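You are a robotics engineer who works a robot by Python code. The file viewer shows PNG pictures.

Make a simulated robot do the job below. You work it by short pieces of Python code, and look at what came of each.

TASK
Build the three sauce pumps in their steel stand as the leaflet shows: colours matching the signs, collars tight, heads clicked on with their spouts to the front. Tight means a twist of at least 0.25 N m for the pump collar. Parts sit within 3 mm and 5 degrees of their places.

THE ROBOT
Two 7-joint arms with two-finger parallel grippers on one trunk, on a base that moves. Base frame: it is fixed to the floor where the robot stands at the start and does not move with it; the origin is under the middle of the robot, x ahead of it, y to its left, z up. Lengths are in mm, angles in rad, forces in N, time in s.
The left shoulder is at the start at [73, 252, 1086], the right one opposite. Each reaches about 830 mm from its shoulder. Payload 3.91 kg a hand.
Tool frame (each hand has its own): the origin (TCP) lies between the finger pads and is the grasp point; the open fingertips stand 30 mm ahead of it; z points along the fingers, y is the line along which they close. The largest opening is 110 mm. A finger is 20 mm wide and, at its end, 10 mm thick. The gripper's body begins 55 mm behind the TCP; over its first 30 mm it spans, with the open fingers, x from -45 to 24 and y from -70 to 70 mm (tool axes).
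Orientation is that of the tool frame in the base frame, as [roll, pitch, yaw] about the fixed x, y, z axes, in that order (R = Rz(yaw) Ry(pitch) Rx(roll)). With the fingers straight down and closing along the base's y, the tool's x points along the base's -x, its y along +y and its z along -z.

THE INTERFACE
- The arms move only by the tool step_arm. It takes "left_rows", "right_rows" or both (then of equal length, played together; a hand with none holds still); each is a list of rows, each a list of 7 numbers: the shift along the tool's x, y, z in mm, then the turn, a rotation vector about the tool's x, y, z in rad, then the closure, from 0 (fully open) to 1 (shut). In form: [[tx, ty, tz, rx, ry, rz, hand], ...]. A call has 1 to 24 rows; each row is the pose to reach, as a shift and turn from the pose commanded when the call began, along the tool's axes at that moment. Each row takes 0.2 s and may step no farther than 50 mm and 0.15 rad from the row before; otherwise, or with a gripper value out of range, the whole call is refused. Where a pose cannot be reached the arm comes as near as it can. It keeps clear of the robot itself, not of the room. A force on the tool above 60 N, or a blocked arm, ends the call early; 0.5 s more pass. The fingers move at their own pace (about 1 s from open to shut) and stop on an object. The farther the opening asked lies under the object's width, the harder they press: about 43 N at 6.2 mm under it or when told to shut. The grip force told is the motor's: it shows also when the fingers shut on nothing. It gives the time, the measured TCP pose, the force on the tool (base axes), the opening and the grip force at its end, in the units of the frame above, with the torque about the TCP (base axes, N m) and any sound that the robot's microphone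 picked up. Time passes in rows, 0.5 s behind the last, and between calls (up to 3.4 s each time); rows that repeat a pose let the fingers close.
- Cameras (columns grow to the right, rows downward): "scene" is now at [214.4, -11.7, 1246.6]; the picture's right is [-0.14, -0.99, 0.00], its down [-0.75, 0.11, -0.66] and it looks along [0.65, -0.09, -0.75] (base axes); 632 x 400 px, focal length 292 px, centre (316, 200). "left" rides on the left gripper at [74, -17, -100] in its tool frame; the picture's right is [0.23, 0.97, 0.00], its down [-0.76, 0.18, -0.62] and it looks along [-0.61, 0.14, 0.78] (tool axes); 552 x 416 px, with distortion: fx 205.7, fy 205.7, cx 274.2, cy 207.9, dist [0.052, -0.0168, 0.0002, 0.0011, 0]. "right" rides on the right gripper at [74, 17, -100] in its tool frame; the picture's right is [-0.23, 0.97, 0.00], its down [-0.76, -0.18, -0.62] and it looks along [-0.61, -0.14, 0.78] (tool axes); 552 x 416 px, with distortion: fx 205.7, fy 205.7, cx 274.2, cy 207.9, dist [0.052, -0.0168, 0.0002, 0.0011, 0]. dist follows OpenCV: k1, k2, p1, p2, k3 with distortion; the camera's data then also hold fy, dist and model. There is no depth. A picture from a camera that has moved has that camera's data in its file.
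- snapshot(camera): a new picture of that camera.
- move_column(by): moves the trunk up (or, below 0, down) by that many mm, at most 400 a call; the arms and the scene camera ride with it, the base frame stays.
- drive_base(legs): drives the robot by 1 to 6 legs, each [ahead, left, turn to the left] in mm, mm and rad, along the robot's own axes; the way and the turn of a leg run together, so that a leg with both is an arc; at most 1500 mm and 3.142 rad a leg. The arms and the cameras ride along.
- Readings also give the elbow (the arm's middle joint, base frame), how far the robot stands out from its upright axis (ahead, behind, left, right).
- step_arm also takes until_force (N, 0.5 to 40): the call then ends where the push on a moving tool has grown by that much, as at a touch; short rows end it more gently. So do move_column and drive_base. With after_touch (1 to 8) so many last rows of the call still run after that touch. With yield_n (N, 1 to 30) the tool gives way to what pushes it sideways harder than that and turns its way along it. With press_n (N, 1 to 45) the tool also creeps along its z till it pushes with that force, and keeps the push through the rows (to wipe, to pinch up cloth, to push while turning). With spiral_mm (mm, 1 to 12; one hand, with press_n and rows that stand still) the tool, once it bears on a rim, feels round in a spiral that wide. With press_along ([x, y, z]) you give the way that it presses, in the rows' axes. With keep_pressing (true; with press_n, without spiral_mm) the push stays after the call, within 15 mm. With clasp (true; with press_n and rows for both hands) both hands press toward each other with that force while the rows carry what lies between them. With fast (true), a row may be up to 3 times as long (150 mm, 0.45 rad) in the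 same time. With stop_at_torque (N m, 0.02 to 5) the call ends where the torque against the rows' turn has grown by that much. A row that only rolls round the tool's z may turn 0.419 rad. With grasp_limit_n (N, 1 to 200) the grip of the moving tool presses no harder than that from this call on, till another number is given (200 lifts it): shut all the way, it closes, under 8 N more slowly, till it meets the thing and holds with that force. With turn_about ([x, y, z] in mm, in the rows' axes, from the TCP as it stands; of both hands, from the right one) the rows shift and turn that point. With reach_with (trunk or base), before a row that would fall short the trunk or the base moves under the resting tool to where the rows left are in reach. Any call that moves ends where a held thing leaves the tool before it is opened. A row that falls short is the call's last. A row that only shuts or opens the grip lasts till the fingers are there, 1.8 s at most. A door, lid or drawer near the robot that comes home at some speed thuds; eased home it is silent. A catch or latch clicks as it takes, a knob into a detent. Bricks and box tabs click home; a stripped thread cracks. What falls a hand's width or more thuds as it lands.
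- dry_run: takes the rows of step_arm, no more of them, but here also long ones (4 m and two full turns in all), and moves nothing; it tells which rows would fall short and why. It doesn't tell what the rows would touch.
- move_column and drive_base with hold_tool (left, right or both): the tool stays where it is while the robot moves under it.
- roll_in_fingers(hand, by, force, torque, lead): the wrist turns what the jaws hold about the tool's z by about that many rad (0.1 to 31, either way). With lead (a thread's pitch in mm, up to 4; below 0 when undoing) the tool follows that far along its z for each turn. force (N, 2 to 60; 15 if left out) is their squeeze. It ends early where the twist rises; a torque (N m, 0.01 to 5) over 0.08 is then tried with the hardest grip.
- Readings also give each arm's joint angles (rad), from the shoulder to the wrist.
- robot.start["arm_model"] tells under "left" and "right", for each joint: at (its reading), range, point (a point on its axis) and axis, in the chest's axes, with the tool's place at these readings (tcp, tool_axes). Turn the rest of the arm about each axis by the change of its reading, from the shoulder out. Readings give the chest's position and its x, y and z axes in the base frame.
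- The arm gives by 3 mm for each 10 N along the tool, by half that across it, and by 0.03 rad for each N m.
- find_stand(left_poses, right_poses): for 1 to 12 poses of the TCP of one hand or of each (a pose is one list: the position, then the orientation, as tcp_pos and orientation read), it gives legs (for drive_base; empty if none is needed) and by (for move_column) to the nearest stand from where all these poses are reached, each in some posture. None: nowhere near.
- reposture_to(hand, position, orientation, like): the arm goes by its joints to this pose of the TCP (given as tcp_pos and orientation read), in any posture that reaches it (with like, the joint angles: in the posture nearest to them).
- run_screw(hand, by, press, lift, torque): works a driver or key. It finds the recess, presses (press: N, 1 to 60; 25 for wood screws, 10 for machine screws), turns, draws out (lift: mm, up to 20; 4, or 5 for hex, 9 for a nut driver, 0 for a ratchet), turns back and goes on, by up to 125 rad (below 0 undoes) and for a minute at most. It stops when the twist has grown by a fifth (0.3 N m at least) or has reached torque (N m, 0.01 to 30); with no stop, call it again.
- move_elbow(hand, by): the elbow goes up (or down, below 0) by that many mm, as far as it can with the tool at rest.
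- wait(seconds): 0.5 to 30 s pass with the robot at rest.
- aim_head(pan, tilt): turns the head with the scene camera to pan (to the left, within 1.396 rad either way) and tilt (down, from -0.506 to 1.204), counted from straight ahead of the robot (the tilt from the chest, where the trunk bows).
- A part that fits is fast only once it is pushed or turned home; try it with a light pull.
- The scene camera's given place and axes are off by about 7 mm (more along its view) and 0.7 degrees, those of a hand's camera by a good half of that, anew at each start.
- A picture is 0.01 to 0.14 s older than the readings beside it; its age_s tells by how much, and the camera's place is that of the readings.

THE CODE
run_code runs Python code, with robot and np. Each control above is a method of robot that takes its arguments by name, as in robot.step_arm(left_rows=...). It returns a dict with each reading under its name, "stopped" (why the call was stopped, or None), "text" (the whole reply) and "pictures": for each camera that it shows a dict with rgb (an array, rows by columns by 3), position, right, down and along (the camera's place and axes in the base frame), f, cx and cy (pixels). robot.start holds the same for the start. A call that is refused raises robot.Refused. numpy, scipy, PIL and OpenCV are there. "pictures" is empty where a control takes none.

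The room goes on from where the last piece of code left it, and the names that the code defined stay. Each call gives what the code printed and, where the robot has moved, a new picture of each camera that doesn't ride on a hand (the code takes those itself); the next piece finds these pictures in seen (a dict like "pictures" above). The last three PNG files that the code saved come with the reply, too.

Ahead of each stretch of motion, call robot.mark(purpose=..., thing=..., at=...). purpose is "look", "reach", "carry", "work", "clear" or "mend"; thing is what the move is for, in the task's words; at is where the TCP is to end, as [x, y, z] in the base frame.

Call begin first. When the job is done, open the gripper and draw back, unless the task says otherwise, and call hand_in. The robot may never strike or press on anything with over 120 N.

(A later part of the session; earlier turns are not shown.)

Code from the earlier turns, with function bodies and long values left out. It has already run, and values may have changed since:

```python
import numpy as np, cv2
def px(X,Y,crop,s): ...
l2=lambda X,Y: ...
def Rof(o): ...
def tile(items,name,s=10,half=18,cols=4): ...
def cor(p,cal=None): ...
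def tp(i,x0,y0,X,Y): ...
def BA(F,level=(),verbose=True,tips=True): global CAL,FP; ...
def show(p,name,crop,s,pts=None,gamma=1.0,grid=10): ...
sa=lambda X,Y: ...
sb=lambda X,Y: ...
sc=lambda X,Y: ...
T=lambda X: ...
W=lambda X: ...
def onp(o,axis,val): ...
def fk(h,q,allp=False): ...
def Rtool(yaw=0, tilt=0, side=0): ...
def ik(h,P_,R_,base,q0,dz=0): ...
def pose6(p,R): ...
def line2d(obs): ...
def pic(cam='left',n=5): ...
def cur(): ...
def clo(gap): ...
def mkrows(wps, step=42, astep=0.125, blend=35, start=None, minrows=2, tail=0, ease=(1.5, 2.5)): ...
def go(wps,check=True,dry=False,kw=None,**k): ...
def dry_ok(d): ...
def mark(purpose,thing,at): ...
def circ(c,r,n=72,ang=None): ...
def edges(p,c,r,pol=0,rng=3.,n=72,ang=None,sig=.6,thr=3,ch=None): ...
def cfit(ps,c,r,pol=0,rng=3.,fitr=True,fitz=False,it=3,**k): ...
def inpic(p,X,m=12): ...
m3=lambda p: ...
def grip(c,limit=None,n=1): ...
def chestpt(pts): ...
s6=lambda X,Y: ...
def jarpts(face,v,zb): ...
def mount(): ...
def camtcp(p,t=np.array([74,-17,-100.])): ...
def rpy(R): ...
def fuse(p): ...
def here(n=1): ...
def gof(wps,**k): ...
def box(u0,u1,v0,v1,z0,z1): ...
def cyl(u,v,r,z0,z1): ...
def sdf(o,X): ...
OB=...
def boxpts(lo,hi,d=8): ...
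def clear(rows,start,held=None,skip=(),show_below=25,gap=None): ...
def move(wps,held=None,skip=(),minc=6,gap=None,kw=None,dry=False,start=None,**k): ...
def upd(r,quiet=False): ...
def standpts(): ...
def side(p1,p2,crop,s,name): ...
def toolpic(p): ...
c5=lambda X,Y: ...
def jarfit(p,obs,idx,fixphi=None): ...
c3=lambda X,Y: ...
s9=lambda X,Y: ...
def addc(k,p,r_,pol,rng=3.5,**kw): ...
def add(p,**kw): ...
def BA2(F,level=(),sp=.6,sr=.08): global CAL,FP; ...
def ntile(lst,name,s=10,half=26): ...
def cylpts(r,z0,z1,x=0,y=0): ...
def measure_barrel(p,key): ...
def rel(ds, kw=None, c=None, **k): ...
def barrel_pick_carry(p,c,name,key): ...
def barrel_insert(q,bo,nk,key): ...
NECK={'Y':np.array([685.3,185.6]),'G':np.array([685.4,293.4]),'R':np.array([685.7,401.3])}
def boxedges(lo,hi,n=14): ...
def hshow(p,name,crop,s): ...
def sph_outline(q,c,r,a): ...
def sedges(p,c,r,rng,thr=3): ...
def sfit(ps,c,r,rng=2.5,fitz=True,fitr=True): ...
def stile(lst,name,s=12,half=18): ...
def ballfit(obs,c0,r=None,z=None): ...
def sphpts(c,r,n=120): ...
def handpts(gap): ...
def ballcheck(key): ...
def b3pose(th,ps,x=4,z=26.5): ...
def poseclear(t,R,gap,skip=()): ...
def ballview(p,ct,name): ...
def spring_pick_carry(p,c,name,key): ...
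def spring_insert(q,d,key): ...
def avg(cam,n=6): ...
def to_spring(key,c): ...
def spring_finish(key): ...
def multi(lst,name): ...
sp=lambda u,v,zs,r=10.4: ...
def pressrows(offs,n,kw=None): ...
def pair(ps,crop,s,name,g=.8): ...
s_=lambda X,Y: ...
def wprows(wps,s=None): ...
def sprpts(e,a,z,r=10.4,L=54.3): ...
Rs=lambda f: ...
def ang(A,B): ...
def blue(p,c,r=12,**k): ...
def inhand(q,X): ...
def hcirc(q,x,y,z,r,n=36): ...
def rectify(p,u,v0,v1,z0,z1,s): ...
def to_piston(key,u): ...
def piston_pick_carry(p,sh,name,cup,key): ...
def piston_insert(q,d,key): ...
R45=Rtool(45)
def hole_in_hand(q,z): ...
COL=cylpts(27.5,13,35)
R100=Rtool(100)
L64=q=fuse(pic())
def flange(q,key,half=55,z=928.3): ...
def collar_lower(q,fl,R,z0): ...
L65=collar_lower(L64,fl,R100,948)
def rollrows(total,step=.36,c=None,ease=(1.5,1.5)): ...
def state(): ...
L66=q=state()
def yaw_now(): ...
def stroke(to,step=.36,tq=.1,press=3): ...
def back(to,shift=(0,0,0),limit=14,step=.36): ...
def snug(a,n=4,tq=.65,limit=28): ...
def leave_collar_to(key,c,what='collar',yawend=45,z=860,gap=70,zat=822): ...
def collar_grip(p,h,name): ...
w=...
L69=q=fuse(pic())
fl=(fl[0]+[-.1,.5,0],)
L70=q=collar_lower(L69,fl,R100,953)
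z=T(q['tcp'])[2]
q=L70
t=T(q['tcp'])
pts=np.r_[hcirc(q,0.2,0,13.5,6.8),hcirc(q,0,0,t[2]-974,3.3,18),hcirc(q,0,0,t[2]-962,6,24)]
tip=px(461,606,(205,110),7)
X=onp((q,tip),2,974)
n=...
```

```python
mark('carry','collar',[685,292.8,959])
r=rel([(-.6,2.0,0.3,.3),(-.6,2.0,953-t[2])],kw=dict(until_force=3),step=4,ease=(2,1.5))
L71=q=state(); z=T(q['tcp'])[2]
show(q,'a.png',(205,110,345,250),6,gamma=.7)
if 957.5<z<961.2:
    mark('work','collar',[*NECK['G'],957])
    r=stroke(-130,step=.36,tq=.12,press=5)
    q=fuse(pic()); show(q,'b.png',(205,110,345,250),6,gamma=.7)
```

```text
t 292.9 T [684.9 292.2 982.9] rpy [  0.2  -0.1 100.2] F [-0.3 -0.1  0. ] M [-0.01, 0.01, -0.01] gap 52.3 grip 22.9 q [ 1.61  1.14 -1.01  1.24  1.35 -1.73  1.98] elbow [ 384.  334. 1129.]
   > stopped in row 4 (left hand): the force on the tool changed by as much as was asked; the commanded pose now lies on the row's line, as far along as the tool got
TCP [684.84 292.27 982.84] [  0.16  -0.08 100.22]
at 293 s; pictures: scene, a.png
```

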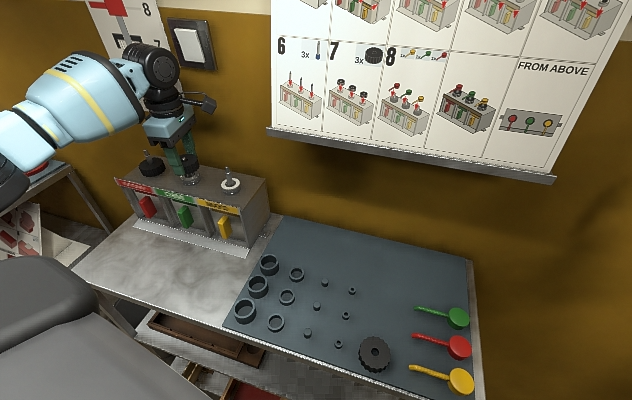

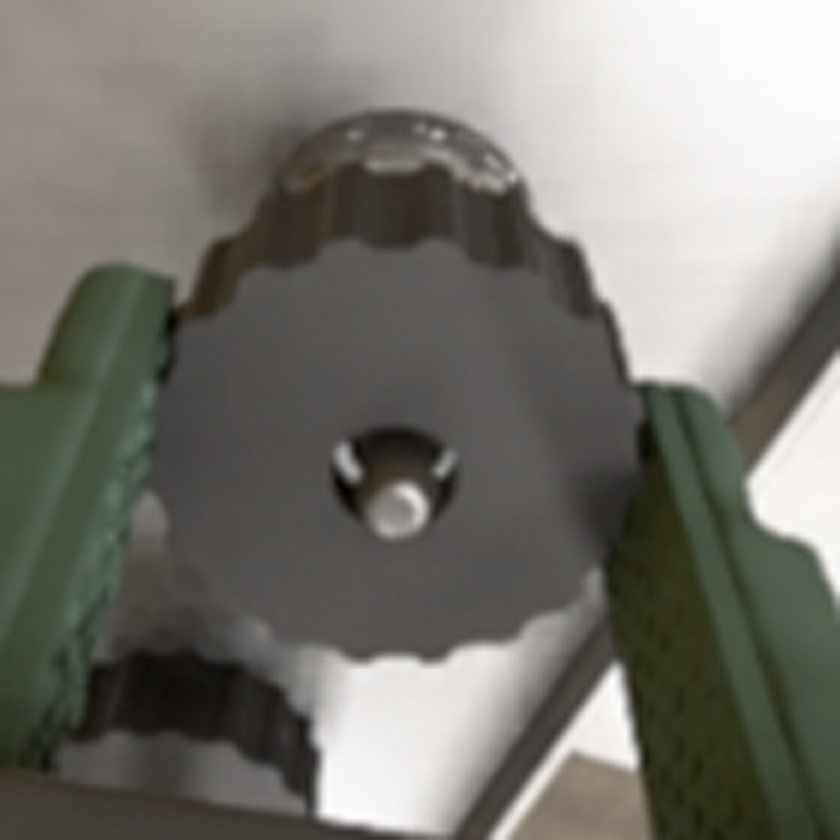

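```python
q=L71; t=T(q['tcp'])
pts=np.r_[hcirc(q,0.2,0,13.5,6.8),hcirc(q,0,0,t[2]-974,3.3,18),hcirc(q,0,0,t[2]-962,6,24)]
show(q,'a.png',(245,170,300,215),16,gamma=.7,pts=pts)
tip=px(398,511,(205,110),6); X=onp((q,tip),2,974); print('tip',X,'in hand',q['R'].T@(W(X)-q['tcp']))
tt=T(q['position']); n=NECK['G']; a0=np.degrees(np.arctan2(tt[1]-n[1],tt[0]-n[0]))
print(t.round(1),cfit(q,[*n,912],21.3,1,rng=3,fitr=False,ang=a0+np.r_[-40:41:2]))
print(hole_in_hand(q,t[2]-13.5))
# the red one for comparison, when it had slid through
for P,XY,s in ((L65,(452,763),7),(L66,(459,785),7)):
    X=onp((P,px(*XY,(205,110),s)),2,974); print('red tip in hand',P['R'].T@(W(X)-P['tcp']))
```

```text
tip [683.9 293.  974. ] in hand [-0.87344098  0.76780292  8.84837517]
[684.8 292.3 982.8] (array([684.91711394, 292.54097049, 912.        ]), 21.3, np.float64(0.07511163974763695), 41)
(array([-0.06224261,  0.1015784 , 13.50044513]), (array([684.68543581, 292.32409131, 969.344907  ]), np.float64(6.840423649217235), np.float64(0.09287023838954124), 53))
red tip in hand [ -0.55112341  -0.04498775 -14.54411525]
red tip in hand [ -0.79737165   0.59934001 -16.72884086]
at 293 s; pictures: a.png
```

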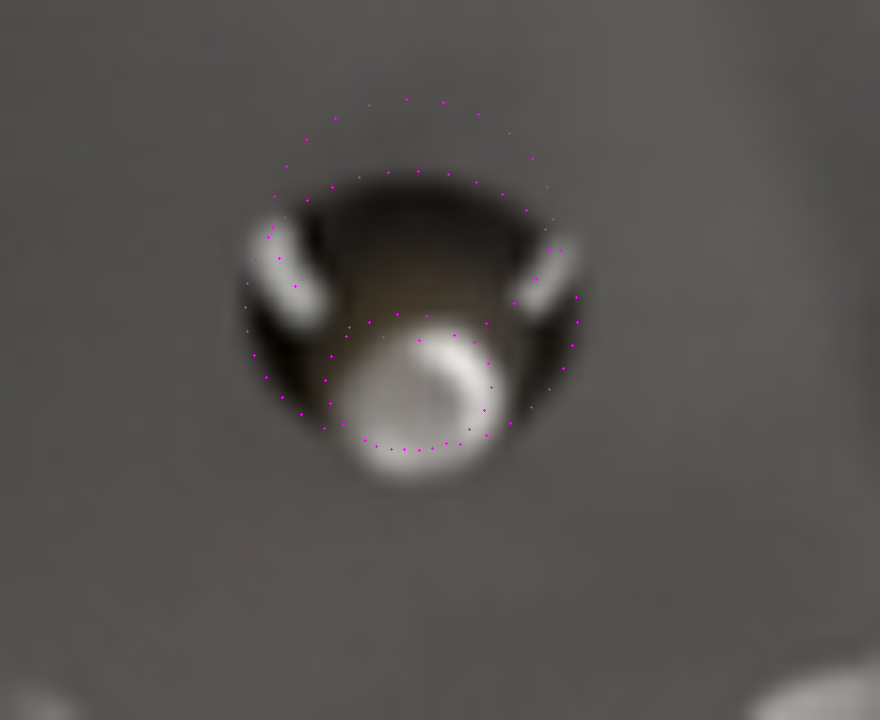

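```python
dT=T(q['R']@np.array([-.45,.7,0])); print(dT)
r=rel([(dT[0],dT[1],0.4,.2),(dT[0],dT[1],953-t[2])],kw=dict(until_force=3),step=4,ease=(3,1.5))
L72=q=state(); t=T(q['tcp']); z=t[2]
show(q,'a.png',(205,110,345,250),6,gamma=.7)
if 957.5<z<961.2:
    mark('work','collar',[*NECK['G'],957])
    r=stroke(-130,step=.36,tq=.12,press=5)
    q=fuse(pic()); show(q,'b.png',(205,110,345,250),6,gamma=.7)
else:
    pts=np.r_[hcirc(q,0.2,0,13.5,6.8),hcirc(q,0,0,t[2]-974,3.3,18),hcirc(q,0,0,t[2]-962,6,24)]
    show(q,'b.png',(245,170,300,215),16,gamma=.7,pts=pts)
```

```text
[-0.76874708  0.31862364  0.00262819]
t 295.4 T [685.6 295.1 958.4] rpy [  0.   -0.1 100.2] F [ 0.6  0.1 -0.3] M [-0.02, -0.06, 0.04] gap 52.6 grip 24.1 q [ 1.56  1.14 -1.01  1.23  1.35 -1.68  1.97] elbow [ 378.  334. 1122.]
   > stopped in row 10 (left hand): the force on the tool changed by as much as was asked; the commanded pose now lies on the row's line, as far along as the tool got
TCP [685.03 295.18 958.61] [ -0.    -0.04 100.22]
t 299.0 T [684.5 291.1 957.6] rpy [   0.3   -0.2 -130.2] F [-2.  -3.3  2.9] M [-0.03, 0.02, 0.05] gap 52.5 grip 23.2 q [ 1.56  1.14 -1.01  1.23  1.36 -1.67 -2.04] elbow [ 379.  335. 1122.]
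TCP [684.07 291.57 957.5 ] [   0.26   -0.2  -130.21]
at 299 s; pictures: scene, a.png, b.png
```

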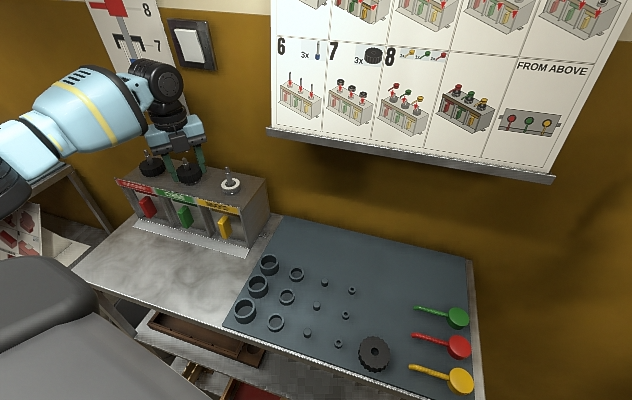

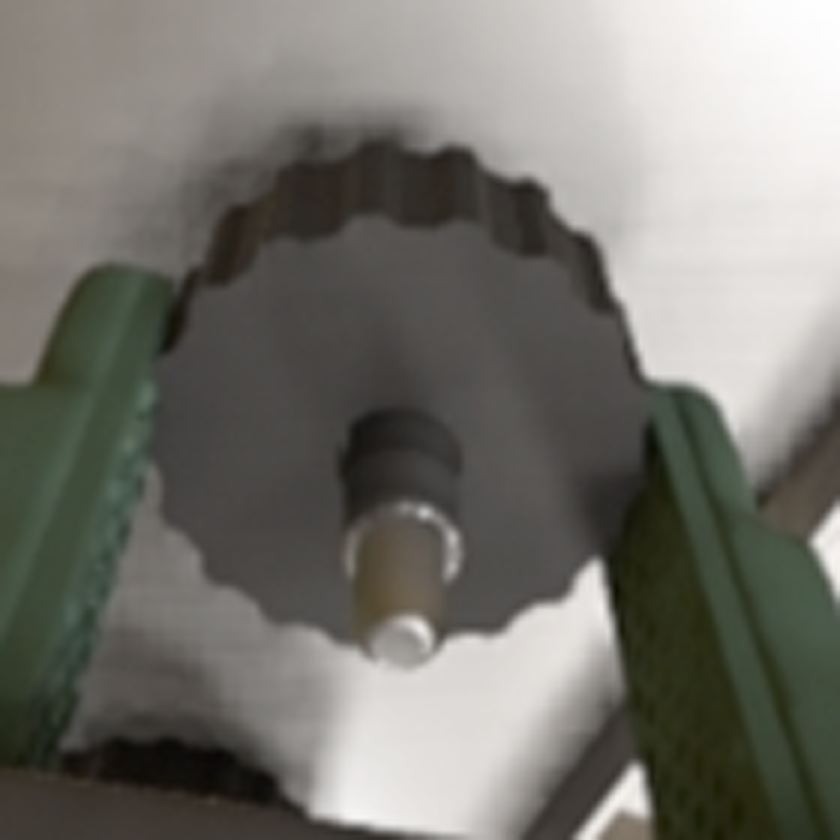

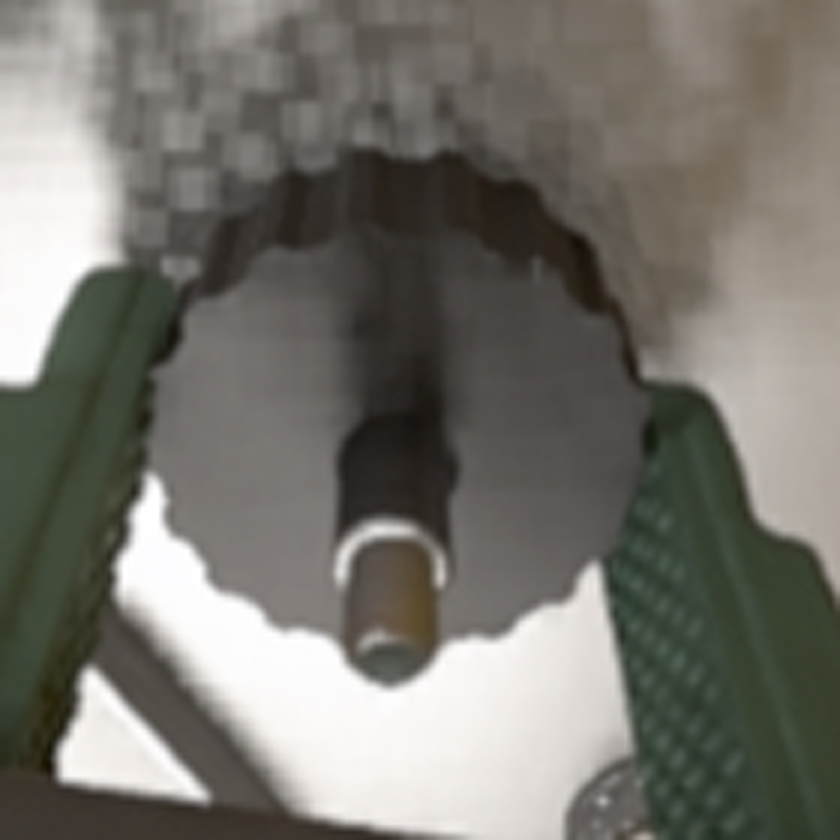

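```python
S=avg('scene',3); S['cam']='scene'; show(S,'b.png',(135,125,235,205),10,gamma=.7)
mark('work','collar',[*NECK['G'],954])
back(105,(0.2,0,0.5))
q=state(); show(q,'c.png',(205,110,345,250),6,gamma=.7)
r=stroke(-130,step=.36)
q=fuse(pic()); show(q,'a.png',(205,110,345,250),6,gamma=.7)
```

```text
t 304.2 T [684.8 294.2 955.5] rpy [  0.1  -0.1 105.2] F [0.7 1.  0.1] M [-0.01, -0.03, -0.03] gap 53.3 grip 12.4 q [ 1.43  1.1  -0.8   1.23  1.25 -1.75  2.04] elbow [ 384.  329. 1103.]
TCP [684.74 294.8  955.54] [  0.11  -0.01 105.23]
t 308.1 T [684.9 292.9 952.8] rpy [   0.1   -0.2 -130.3] F [ 1.4 -2.9  1.7] M [-0.04, 0.0, 0.02] gap 52.6 grip 11.3 q [ 1.48  1.13 -0.9   1.24  1.31 -1.7  -2.05] elbow [ 381.  333. 1112.]
TCP [684.72 292.5  953.22] [   0.13   -0.23 -130.3 ]
at 308 s; pictures: scene, b.png, c.png, a.png
```

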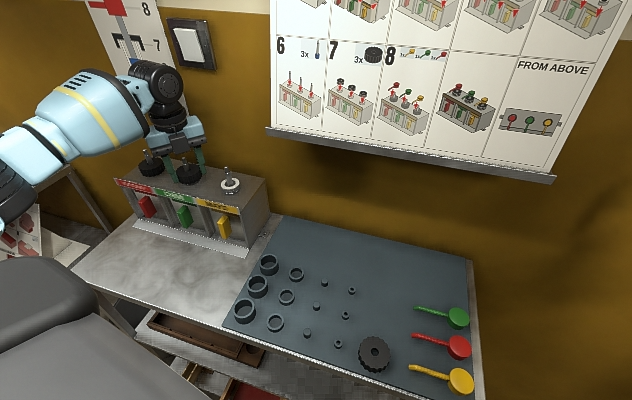

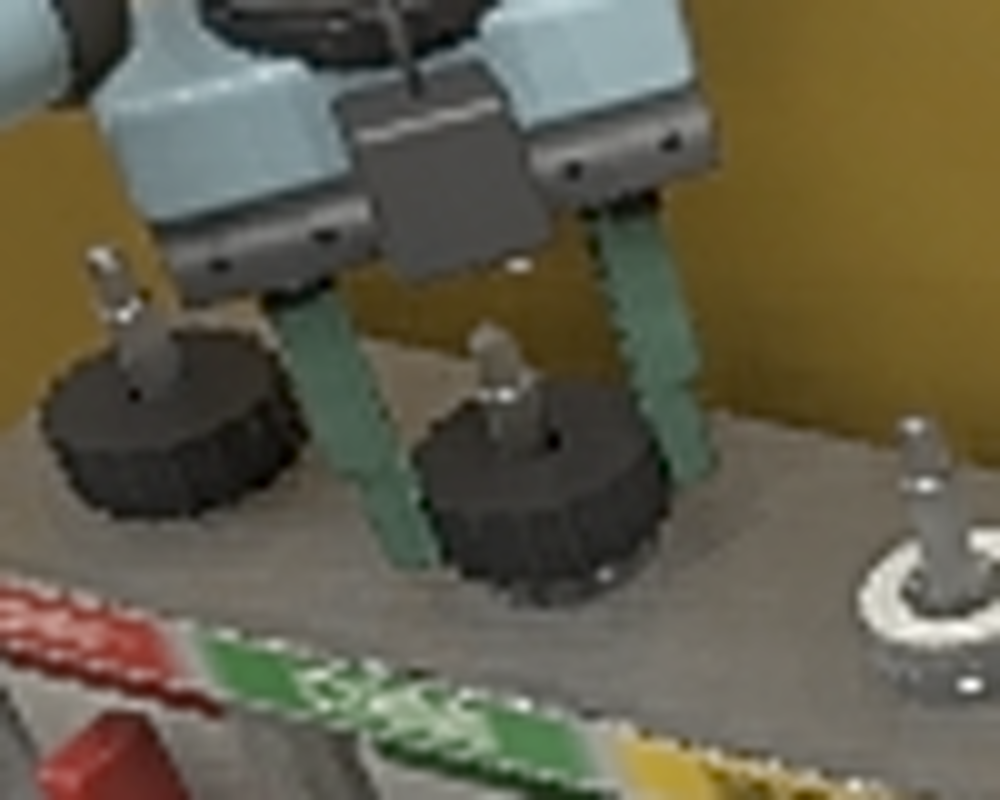

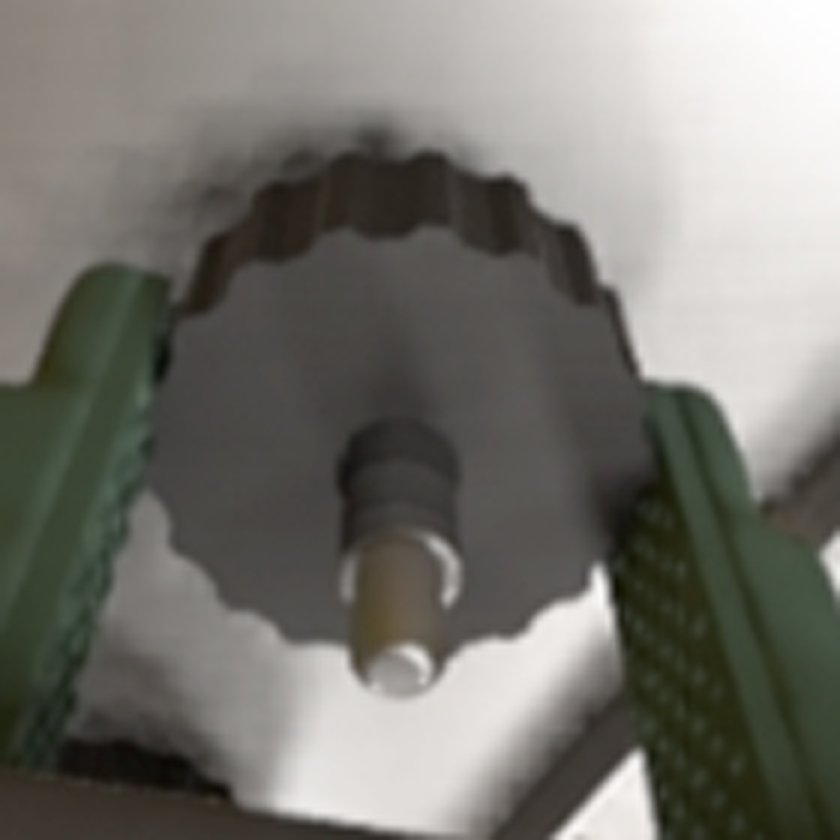

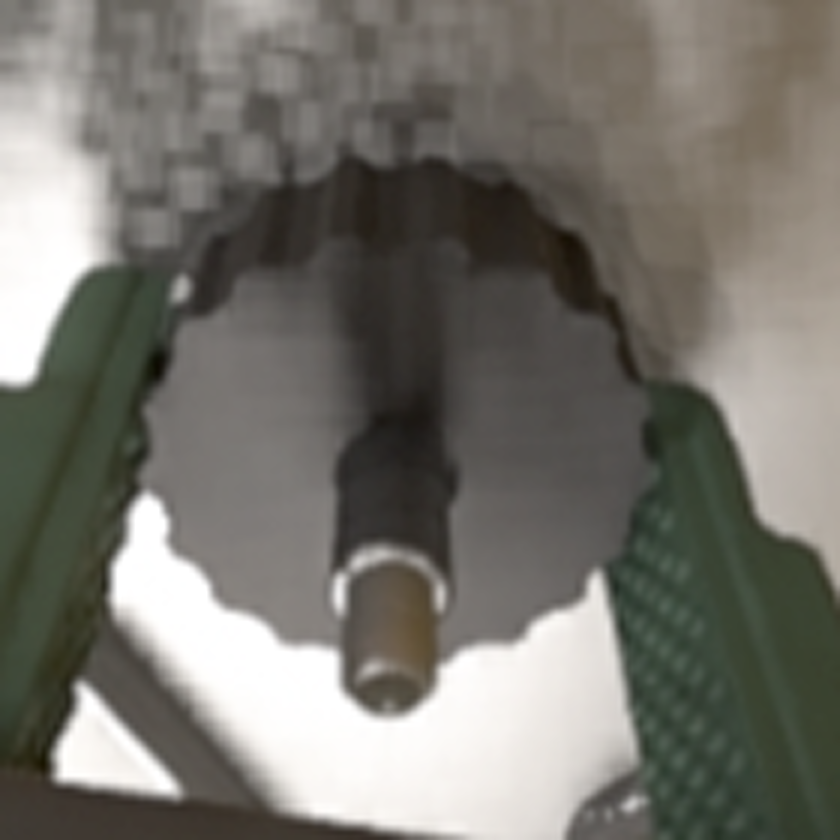

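```python
mark('work','collar',[*NECK['G'],949])
back(105,(0.3,-1.0,0.9))
r=stroke(-130,step=.36)
if not r['stopped']:
    back(105,(0,0,0.9))
    r=stroke(-130,step=.28)
q=fuse(pic()); show(q,'a.png',(205,110,345,250),6,gamma=.7)
```

```text
t 312.6 T [685.3 292.  953.6] rpy [ -0.3  -0.1 105.1] F [1.5 0.8 0.6] M [0.03, -0.08, 0.01] gap 53.8 grip 12.4 q [ 1.32  1.04 -0.6   1.24  1.14 -1.81  2.02] elbow [ 384.  321. 1080.]
t 316.1 T [685.8 293.  952.2] rpy [   0.2    0.1 -130.1] F [4.8 1.5 3.2] M [0.01, 0.01, 0.04] gap 53.8 grip 12.7 q [ 1.43  1.1  -0.82  1.24  1.26 -1.73 -2.06] elbow [ 377.  331. 1103.]
TCP [685.03 292.06 951.78] [   0.12    0.06 -130.16]
t 321.4 T [685.7 292.8 952.1] rpy [ -0.3  -0.1 105. ] F [3.1 1.6 0.4] M [0.01, -0.01, 0.04] gap 53.9 grip 12.5 q [ 1.25  0.98 -0.43  1.24  1.02 -1.88  1.98] elbow [ 389.  310. 1062.]
t 325.2 T [685.2 294.2 948.8] rpy [   0.3    0.2 -129.8] F [3.4 1.6 3. ] M [0.06, 0.06, -0.01] gap 53.9 grip 12.4 q [ 1.39  1.09 -0.74  1.24  1.23 -1.75 -2.06] elbow [ 379.  331. 1095.]
TCP [685.01 293.53 948.62] [   0.32    0.14 -129.81]
at 325 s; pictures: scene, a.png
```

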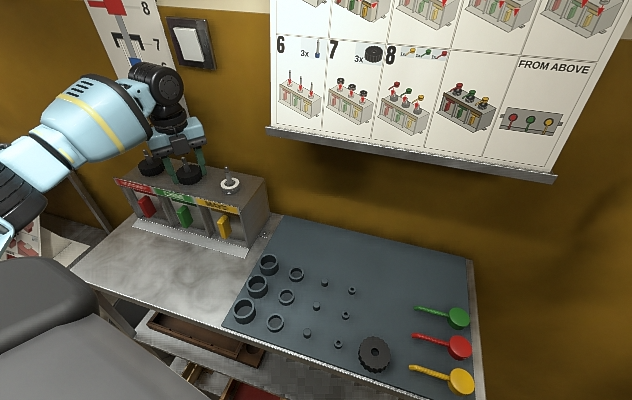

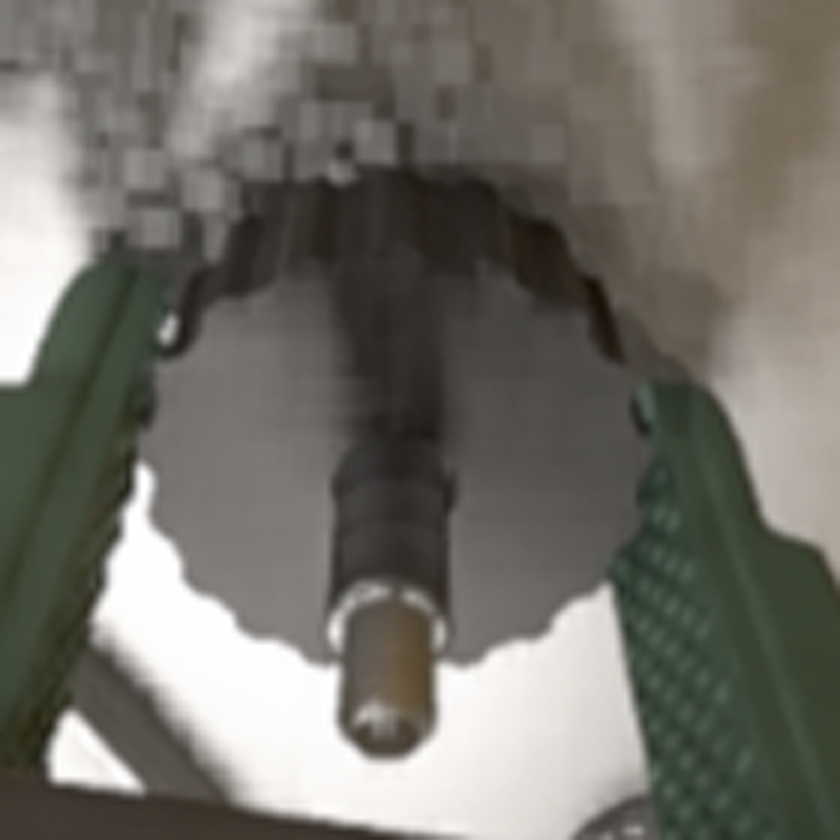

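```python
mark('work','collar',[*NECK['G'],946])
back(95,(0.6,0.2,0.9))
r=stroke(-125,step=.175)
q=fuse(pic()); show(q,'a.png',(205,110,345,250),6,gamma=.7)
```

```text
t 329.4 T [685.1 293.7 948.6] rpy [-0.3 -0.1 94.9] F [0.7 0.2 0.7] M [-0.01, 0.14, -0.01] gap 53.6 grip 11.8 q [ 1.24  0.97 -0.4   1.24  1.   -1.88  1.79] elbow [ 388.  308. 1058.]
t 333.4 T [685.3 292.  947.2] rpy [  0.2  -0.1 -56.7] F [-0.2 -0.4 -0.1] M [0.03, -0.01, -0.22] gap 52.4 grip 11.5 q [ 1.33  1.06 -0.64  1.23  1.16 -1.78 -0.8 ] elbow [ 382.  323. 1084.]
   > stopped in row 18 (left hand): the torque grew by the amount asked; the commanded pose is now the measured one
TCP [685.7  293.16 946.65] [  0.17  -0.05 -56.65]
at 333 s; pictures: scene, a.png
```

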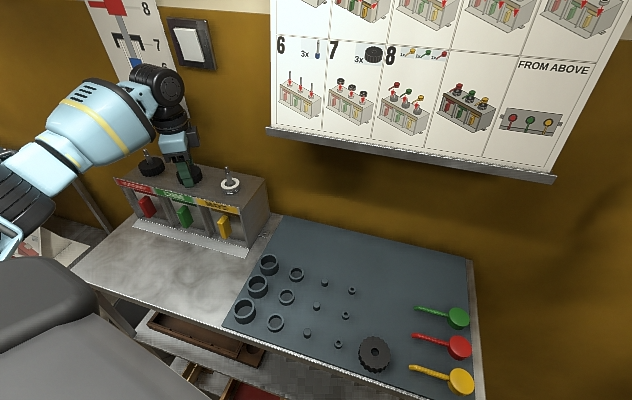

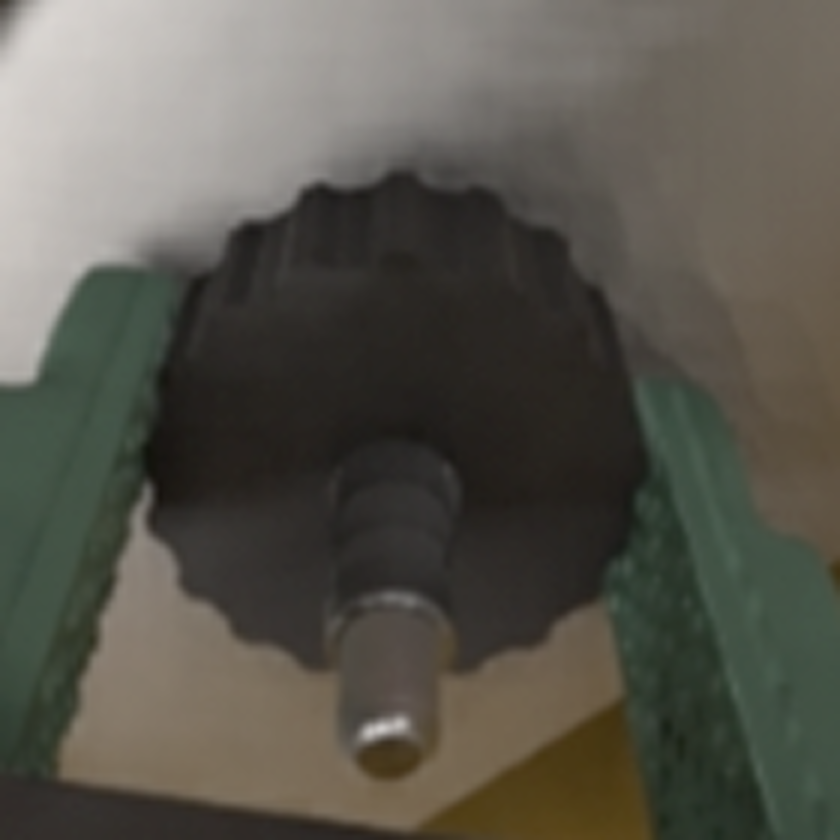

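```python
r=snug(.105,n=5,tq=.9); q=state()
show(q,'a.png',(205,110,345,250),6,gamma=.7)
```

```text
t 335.7 T [685.4 292.  947.2] rpy [  0.    0.  -61.7] F [ 0.2  0.1 -0.8] M [-0.17, 0.07, 0.19] gap 52.3 grip 25.0 q [ 1.34  1.06 -0.65  1.23  1.17 -1.78 -0.89] elbow [ 380.  322. 1085.]
TCP [685.22 292.82 946.83] [  0.04  -0.06 -61.62]
at 336 s; pictures: scene, a.png
```

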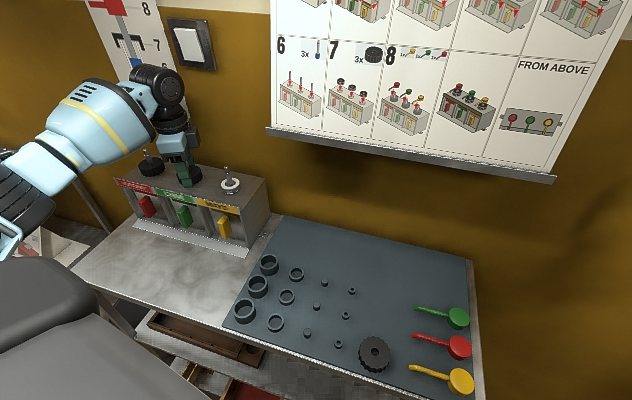

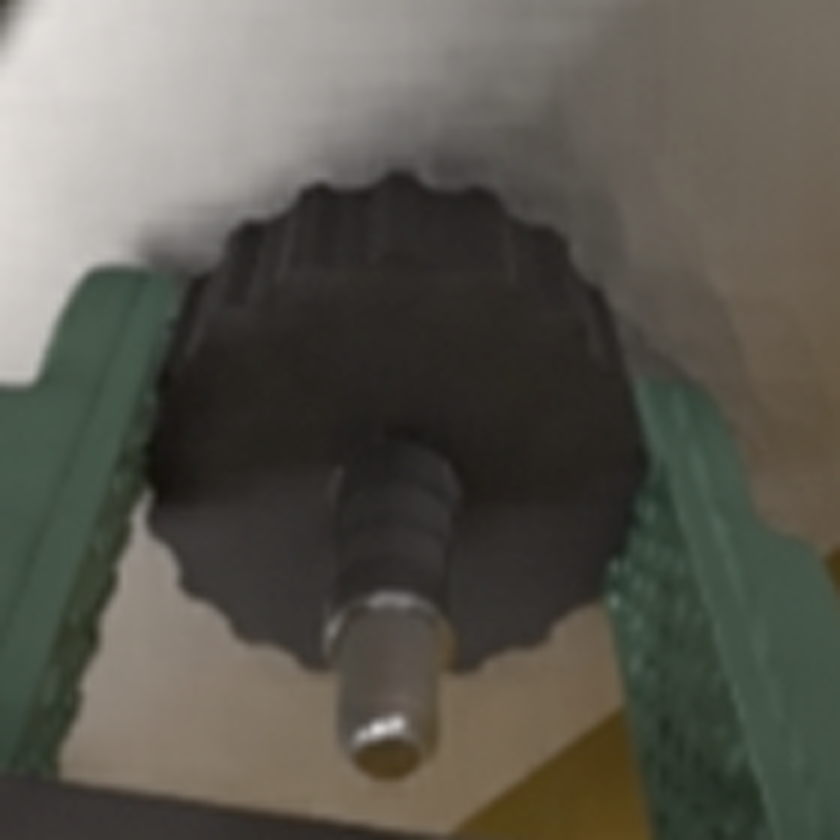

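```python
s=robot.snapshot(camera='left'); print(s.keys()); print(s['text'][:600])
import inspect
print([m for m in dir(robot) if not m.startswith('_')])
```

```text
dict_keys(['stopped', 'text', 'taken', 'pictures'])
taken
['Refused', 'start']
at 336 s; pictures: none, as the robot has not moved
```

```python
rows=[[0,0,0,0,0,0.018*k,1.0] for k in range(1,15)]
r=upd(robot.step_arm(left_rows=rows,stop_at_torque=0.3)); q=state()
show(q,'a.png',(205,110,345,250),6,gamma=.7)
```

```text
t 336.5 T [685.4 292.  947.2] rpy [  0.1   0.  -62.2] F [-0.9 -0.8 -0.8] M [0.21, -0.14, 0.06] gap 52.3 grip 24.5 q [ 1.34  1.06 -0.65  1.23  1.17 -1.78 -0.9 ] elbow [ 380.  322. 1085.]
   > stopped in row 2 (left hand): the torque grew by the amount asked; the commanded pose is now the measured one
TCP [685.29 292.15 946.85] [  0.06  -0.07 -62.2 ]
at 337 s; pictures: scene, a.png
```

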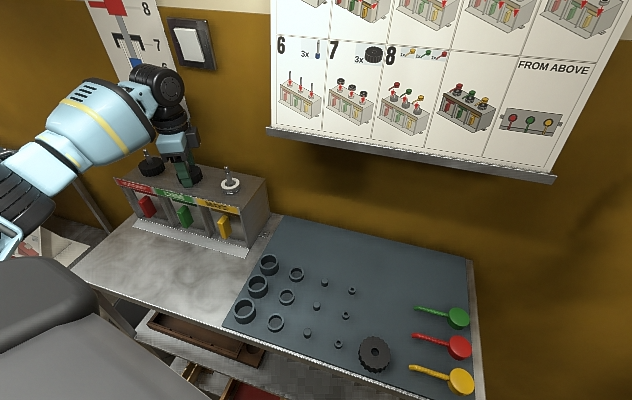

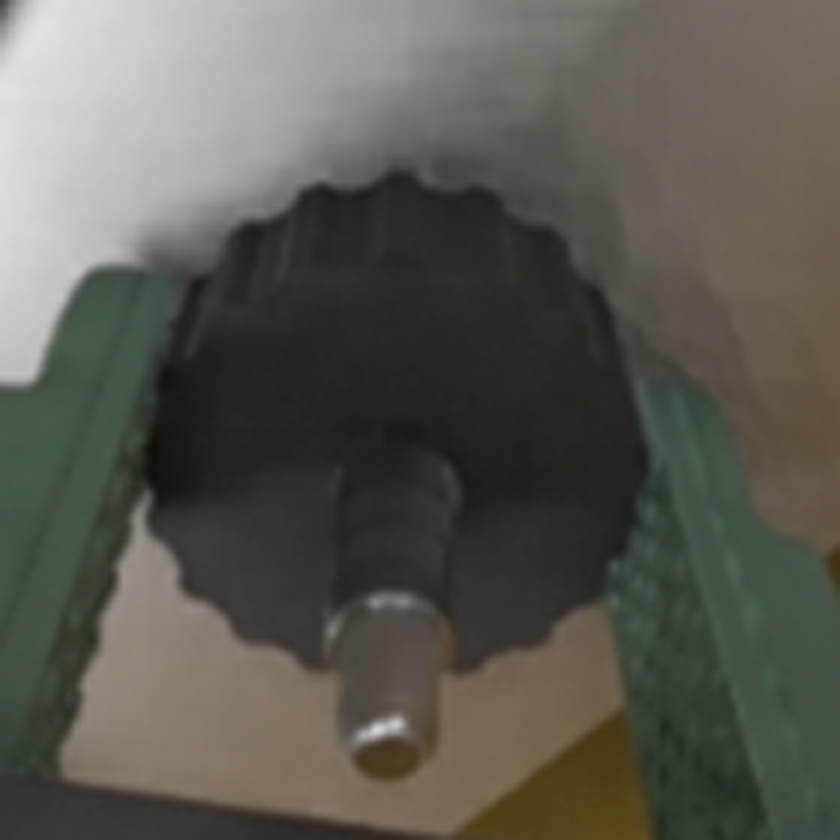

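```python
def samples(n=4):
    out=[]
    for i in range(n):
        r=robot.wait(seconds=0.5); upd(r,quiet=True); out.append(r['left_ft_torque']+[r['left_grasp_force'],rpy(Rof(r['left_orientation']))[2]])
    print(np.round(out,2)); return np.array(out)
y0=yaw_now()
rows=[[0,0,0,0,0,0.055*k/3,1.0] for k in range(1,4)]
r=upd(robot.step_arm(left_rows=rows)); print('turned',y0-yaw_now())
m=samples(3)
```

```text
t 337.4 T [685.3 292.1 947.1] rpy [ -0.   -0.1 -63.7] F [-1.3  1.  -1.1] M [-0.13, 0.09, 0.69] gap 52.3 grip 24.9 q [ 1.34  1.06 -0.65  1.23  1.17 -1.78 -0.92] elbow [ 380.  322. 1085.]
turned 1.509999999999998
[[ -0.09  -0.17   0.53  25.   -64.08]
 [ -0.19   0.52   0.42  24.7  -64.25]
 [  0.15  -0.55   0.43  25.3  -64.36]]
at 339 s; pictures: scene
```

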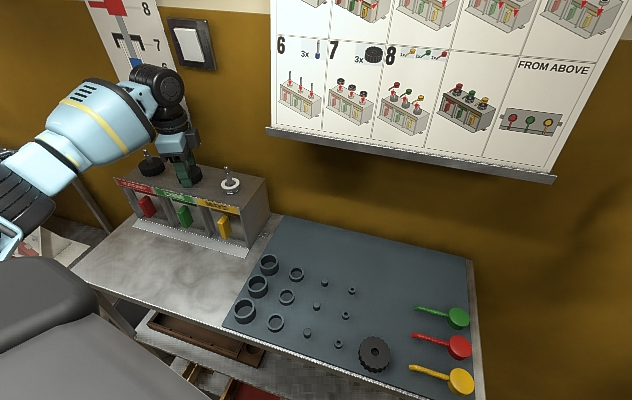

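```python
OB['neckG']=cyl(685.2,293.2,28,900,935)
L73=p=leave_collar_to('G',(475,-197))
h=cfit(p,[475,-197,809],6.7,1,rng=3); print(h)
show(p,'a.png',(215,85,335,205),7,gamma=.6,pts=np.r_[circ(h[0],h[1],24),circ(h[0],27.4,72)])
S=avg('scene',3); S['cam']='scene'; show(S,'b.png',(105,120,285,260),6,gamma=.8)
```

```text
t 339.4 T [685.4 291.9 947. ] rpy [  0.    0.  -64.9] F [-0.   0.5  0.4] M [0.01, -0.01, 0.02] gap 65.2 grip 0.0 q [ 1.34  1.06 -0.65  1.23  1.17 -1.78 -0.94] elbow [ 380.  322. 1085.]
rows 17 clearances [(4.5, 'finger', 'rodG', 3), (4.6, 'finger', 'neckG', 1), (8.0, 'wrist', 'switch', 1), (9.2, 'finger', 'stand', 1), (13.3, 'finger', 'sign', 1), (22.3, 'body', 'wall', 1), (22.8, 'finger', 'collar1', 17)]
t 343.2 T [ 473.9 -195.7  861. ] rpy [ 0.3 -0.2 45. ] F [-0.2  0.1 -0.6] M [-0.04, 0.04, 0.0] gap 70.3 grip 0.2 q [ 1.45  0.36 -1.35  1.88  1.11 -1.74  2.42] elbow [ 465.  110. 1016.]
[ 473.5 -195.8  861.2] [ 0.32 -0.2  44.99]
(array([ 474.42452397, -197.57971072,  809.        ]), np.float64(6.72714030673767), np.float64(0.10642754617077221), 72)
at 343 s; pictures: scene, a.png, b.png
```

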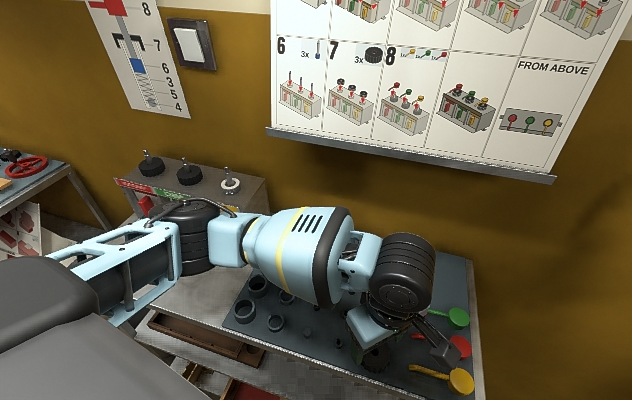

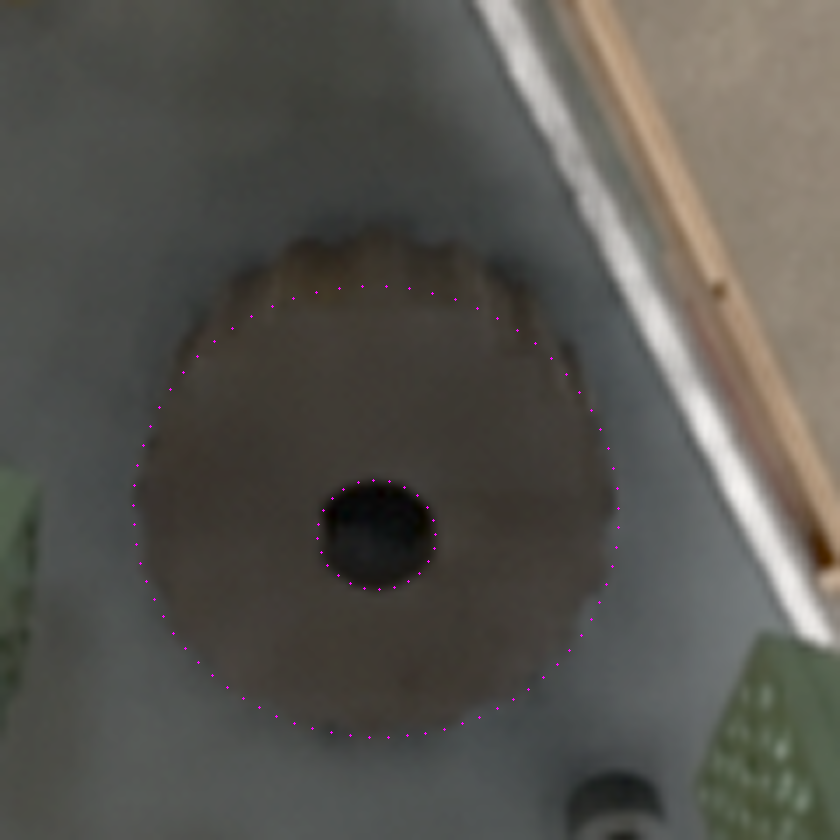

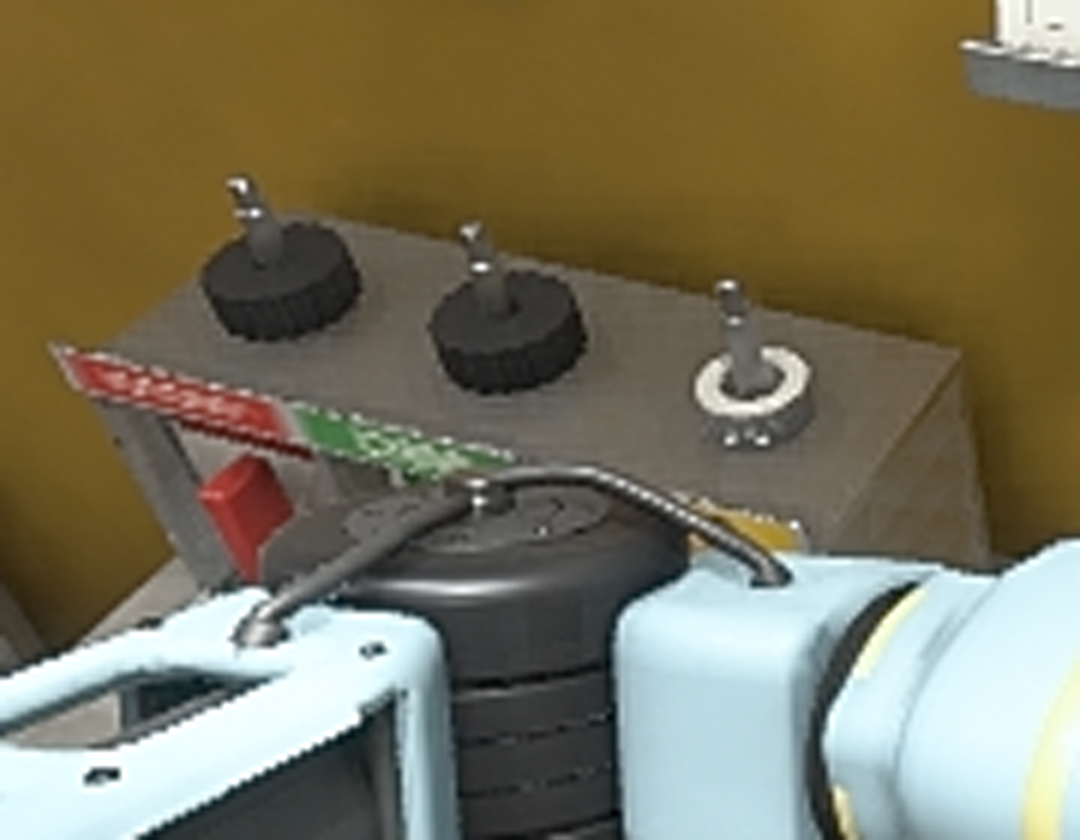

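```python
L74=q=collar_grip(L73,h,'collar1'); t=T(q['tcp'])
n=NECK['Y']
for y in (100,90,80):
    w=[([t[0],t[1],868],R45,None,22),([510,-50,960],Rtool(50),None,45),([570,150,1015],Rtool(70),None,45),([650,185,1025],Rtool(y-5),None,25),([n[0]-1,n[1],1016],Rtool(y))]
    rows=move(w,held=COL,gap=55,step=47,skip=('mat','table'),dry=True)
```

```text
rows 4 clearances [(10.5, 'finger', 'table', 4), (21.8, 'finger', 'spout1', 4)]
t 344.7 T [ 474.3 -197.2  820.1] rpy [-0.   0.1 44.9] F [-0.6 -0.  -0.1] M [0.01, 0.03, 0.02] gap 64.4 grip 0.0 q [ 1.39  0.36 -1.39  1.83  1.03 -1.66  2.38] elbow [454. 108. 997.]
[ 474.4327874  -197.15340846  820.27912059] [ 0.36632931 -0.2114957  11.27964817] (array([ 474.31387051, -197.5737511 ,  809.        ]), np.float64(6.790027537050503), np.float64(0.09917496759165283), 72)
t 345.4 T [ 474.3 -197.3  820.1] rpy [-0.   0.1 44.9] F [ 0.2 -0.1 -0.8] M [0.03, 0.0, 0.0] gap 52.2 grip 24.2 q [ 1.39  0.36 -1.39  1.83  1.03 -1.66  2.38] elbow [454. 108. 997.]
[ 474.42906912 -197.19917947  820.22922564] [ 0.375201   -0.02014784 11.22973463] (array([ 474.1680448 , -197.48983305,  809.        ]), np.float64(6.781638370746313), np.float64(0.09509187233739229), 72)
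rows 16 clearances [(10.6, 'held', 'rodY', 15), (11.0, 'wrist', 'switch', 16), (15.6, 'finger', 'rodY', 15), (16.7, 'cam', 'leaflet', 13), (22.0, 'finger', 'spout1', 1), (23.3, 'held', 'spout1', 1), (24.9, 'body', 'wall', 16)]
rows 14 clearances [(10.5, 'held', 'rodY', 13), (11.3, 'wrist', 'switch', 14), (15.5, 'finger', 'rodY', 13), (17.7, 'cam', 'leaflet', 12), (22.0, 'finger', 'spout1', 1), (23.3, 'held', 'spout1', 1)]
rows 14 clearances [(10.7, 'held', 'rodY', 13), (11.5, 'wrist', 'switch', 14), (15.7, 'finger', 'rodY', 13), (19.6, 'cam', 'leaflet', 12), (22.0, 'finger', 'spout1', 1), (23.3, 'held', 'spout1', 1), (24.9, 'body', 'wall', 14)]
at 345 s; pictures: scene, a.png
```

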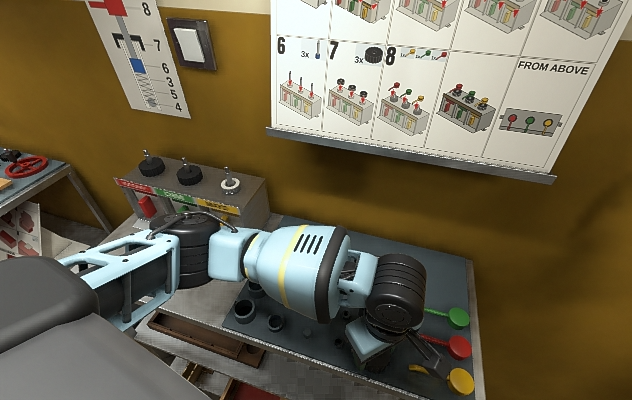

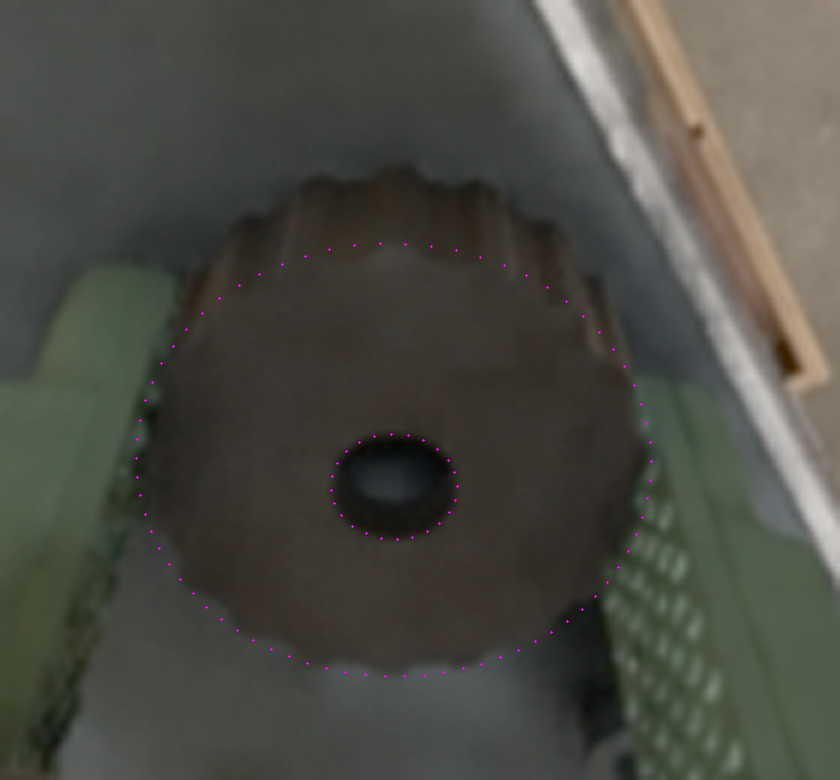

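```python
w=[([t[0],t[1],868],R45,None,22),([510,-50,960],Rtool(50),None,45),([568,160,1012],Rtool(72),None,45),([650,188,1022],Rtool(95),None,25),([n[0]-.5,n[1],1014],R100)]
mark('carry','collar',[*n,1014])
move(w,held=cylpts(27.5,11,33),gap=55,step=47,skip=('mat','table'),minc=5)
L75=q=fuse(pic()); t=T(q['tcp']); print(t.round(2),rpy(q['R']))
print(hole_in_hand(q,t[2]-11.8))
fl=flange(q,'Y'); print(fl)
show(q,'a.png',(215,85,335,215),7,gamma=.8,pts=np.r_[circ(fl[0],20.5,48),circ(fl[0],12.3,36)])
```

```text
rows 16 clearances [(10.1, 'held', 'rodY', 15), (10.5, 'wrist', 'switch', 16), (13.1, 'finger', 'rodY', 15), (21.6, 'cam', 'leaflet', 13), (22.0, 'finger', 'spout1', 1), (23.3, 'held', 'spout1', 1), (24.4, 'body', 'wall', 16)]
t 349.0 T [ 684.2  185.6 1014.7] rpy [ -0.3   0.1 100.1] F [-0.5 -0.3 -0.5] M [-0.02, 0.01, -0.04] gap 52.2 grip 24.0 q [ 1.69  1.04 -1.04  1.42  1.38 -1.82  2.27] elbow [ 410.  311. 1132.]
[ 683.74  186.28 1014.38] [ -0.22   0.06 100.1 ]
(array([ 0.0294242 ,  0.05838929, 11.79990266]), (array([ 683.73707022,  186.23112861, 1002.57596387]), np.float64(6.824604410365871), np.float64(0.07316834705088418), 39))
(array([685.57259778, 184.45641148, 928.3       ]), 20.5, np.float64(0.13590794612937324), 56)
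at 349 s; pictures: scene, a.png
```

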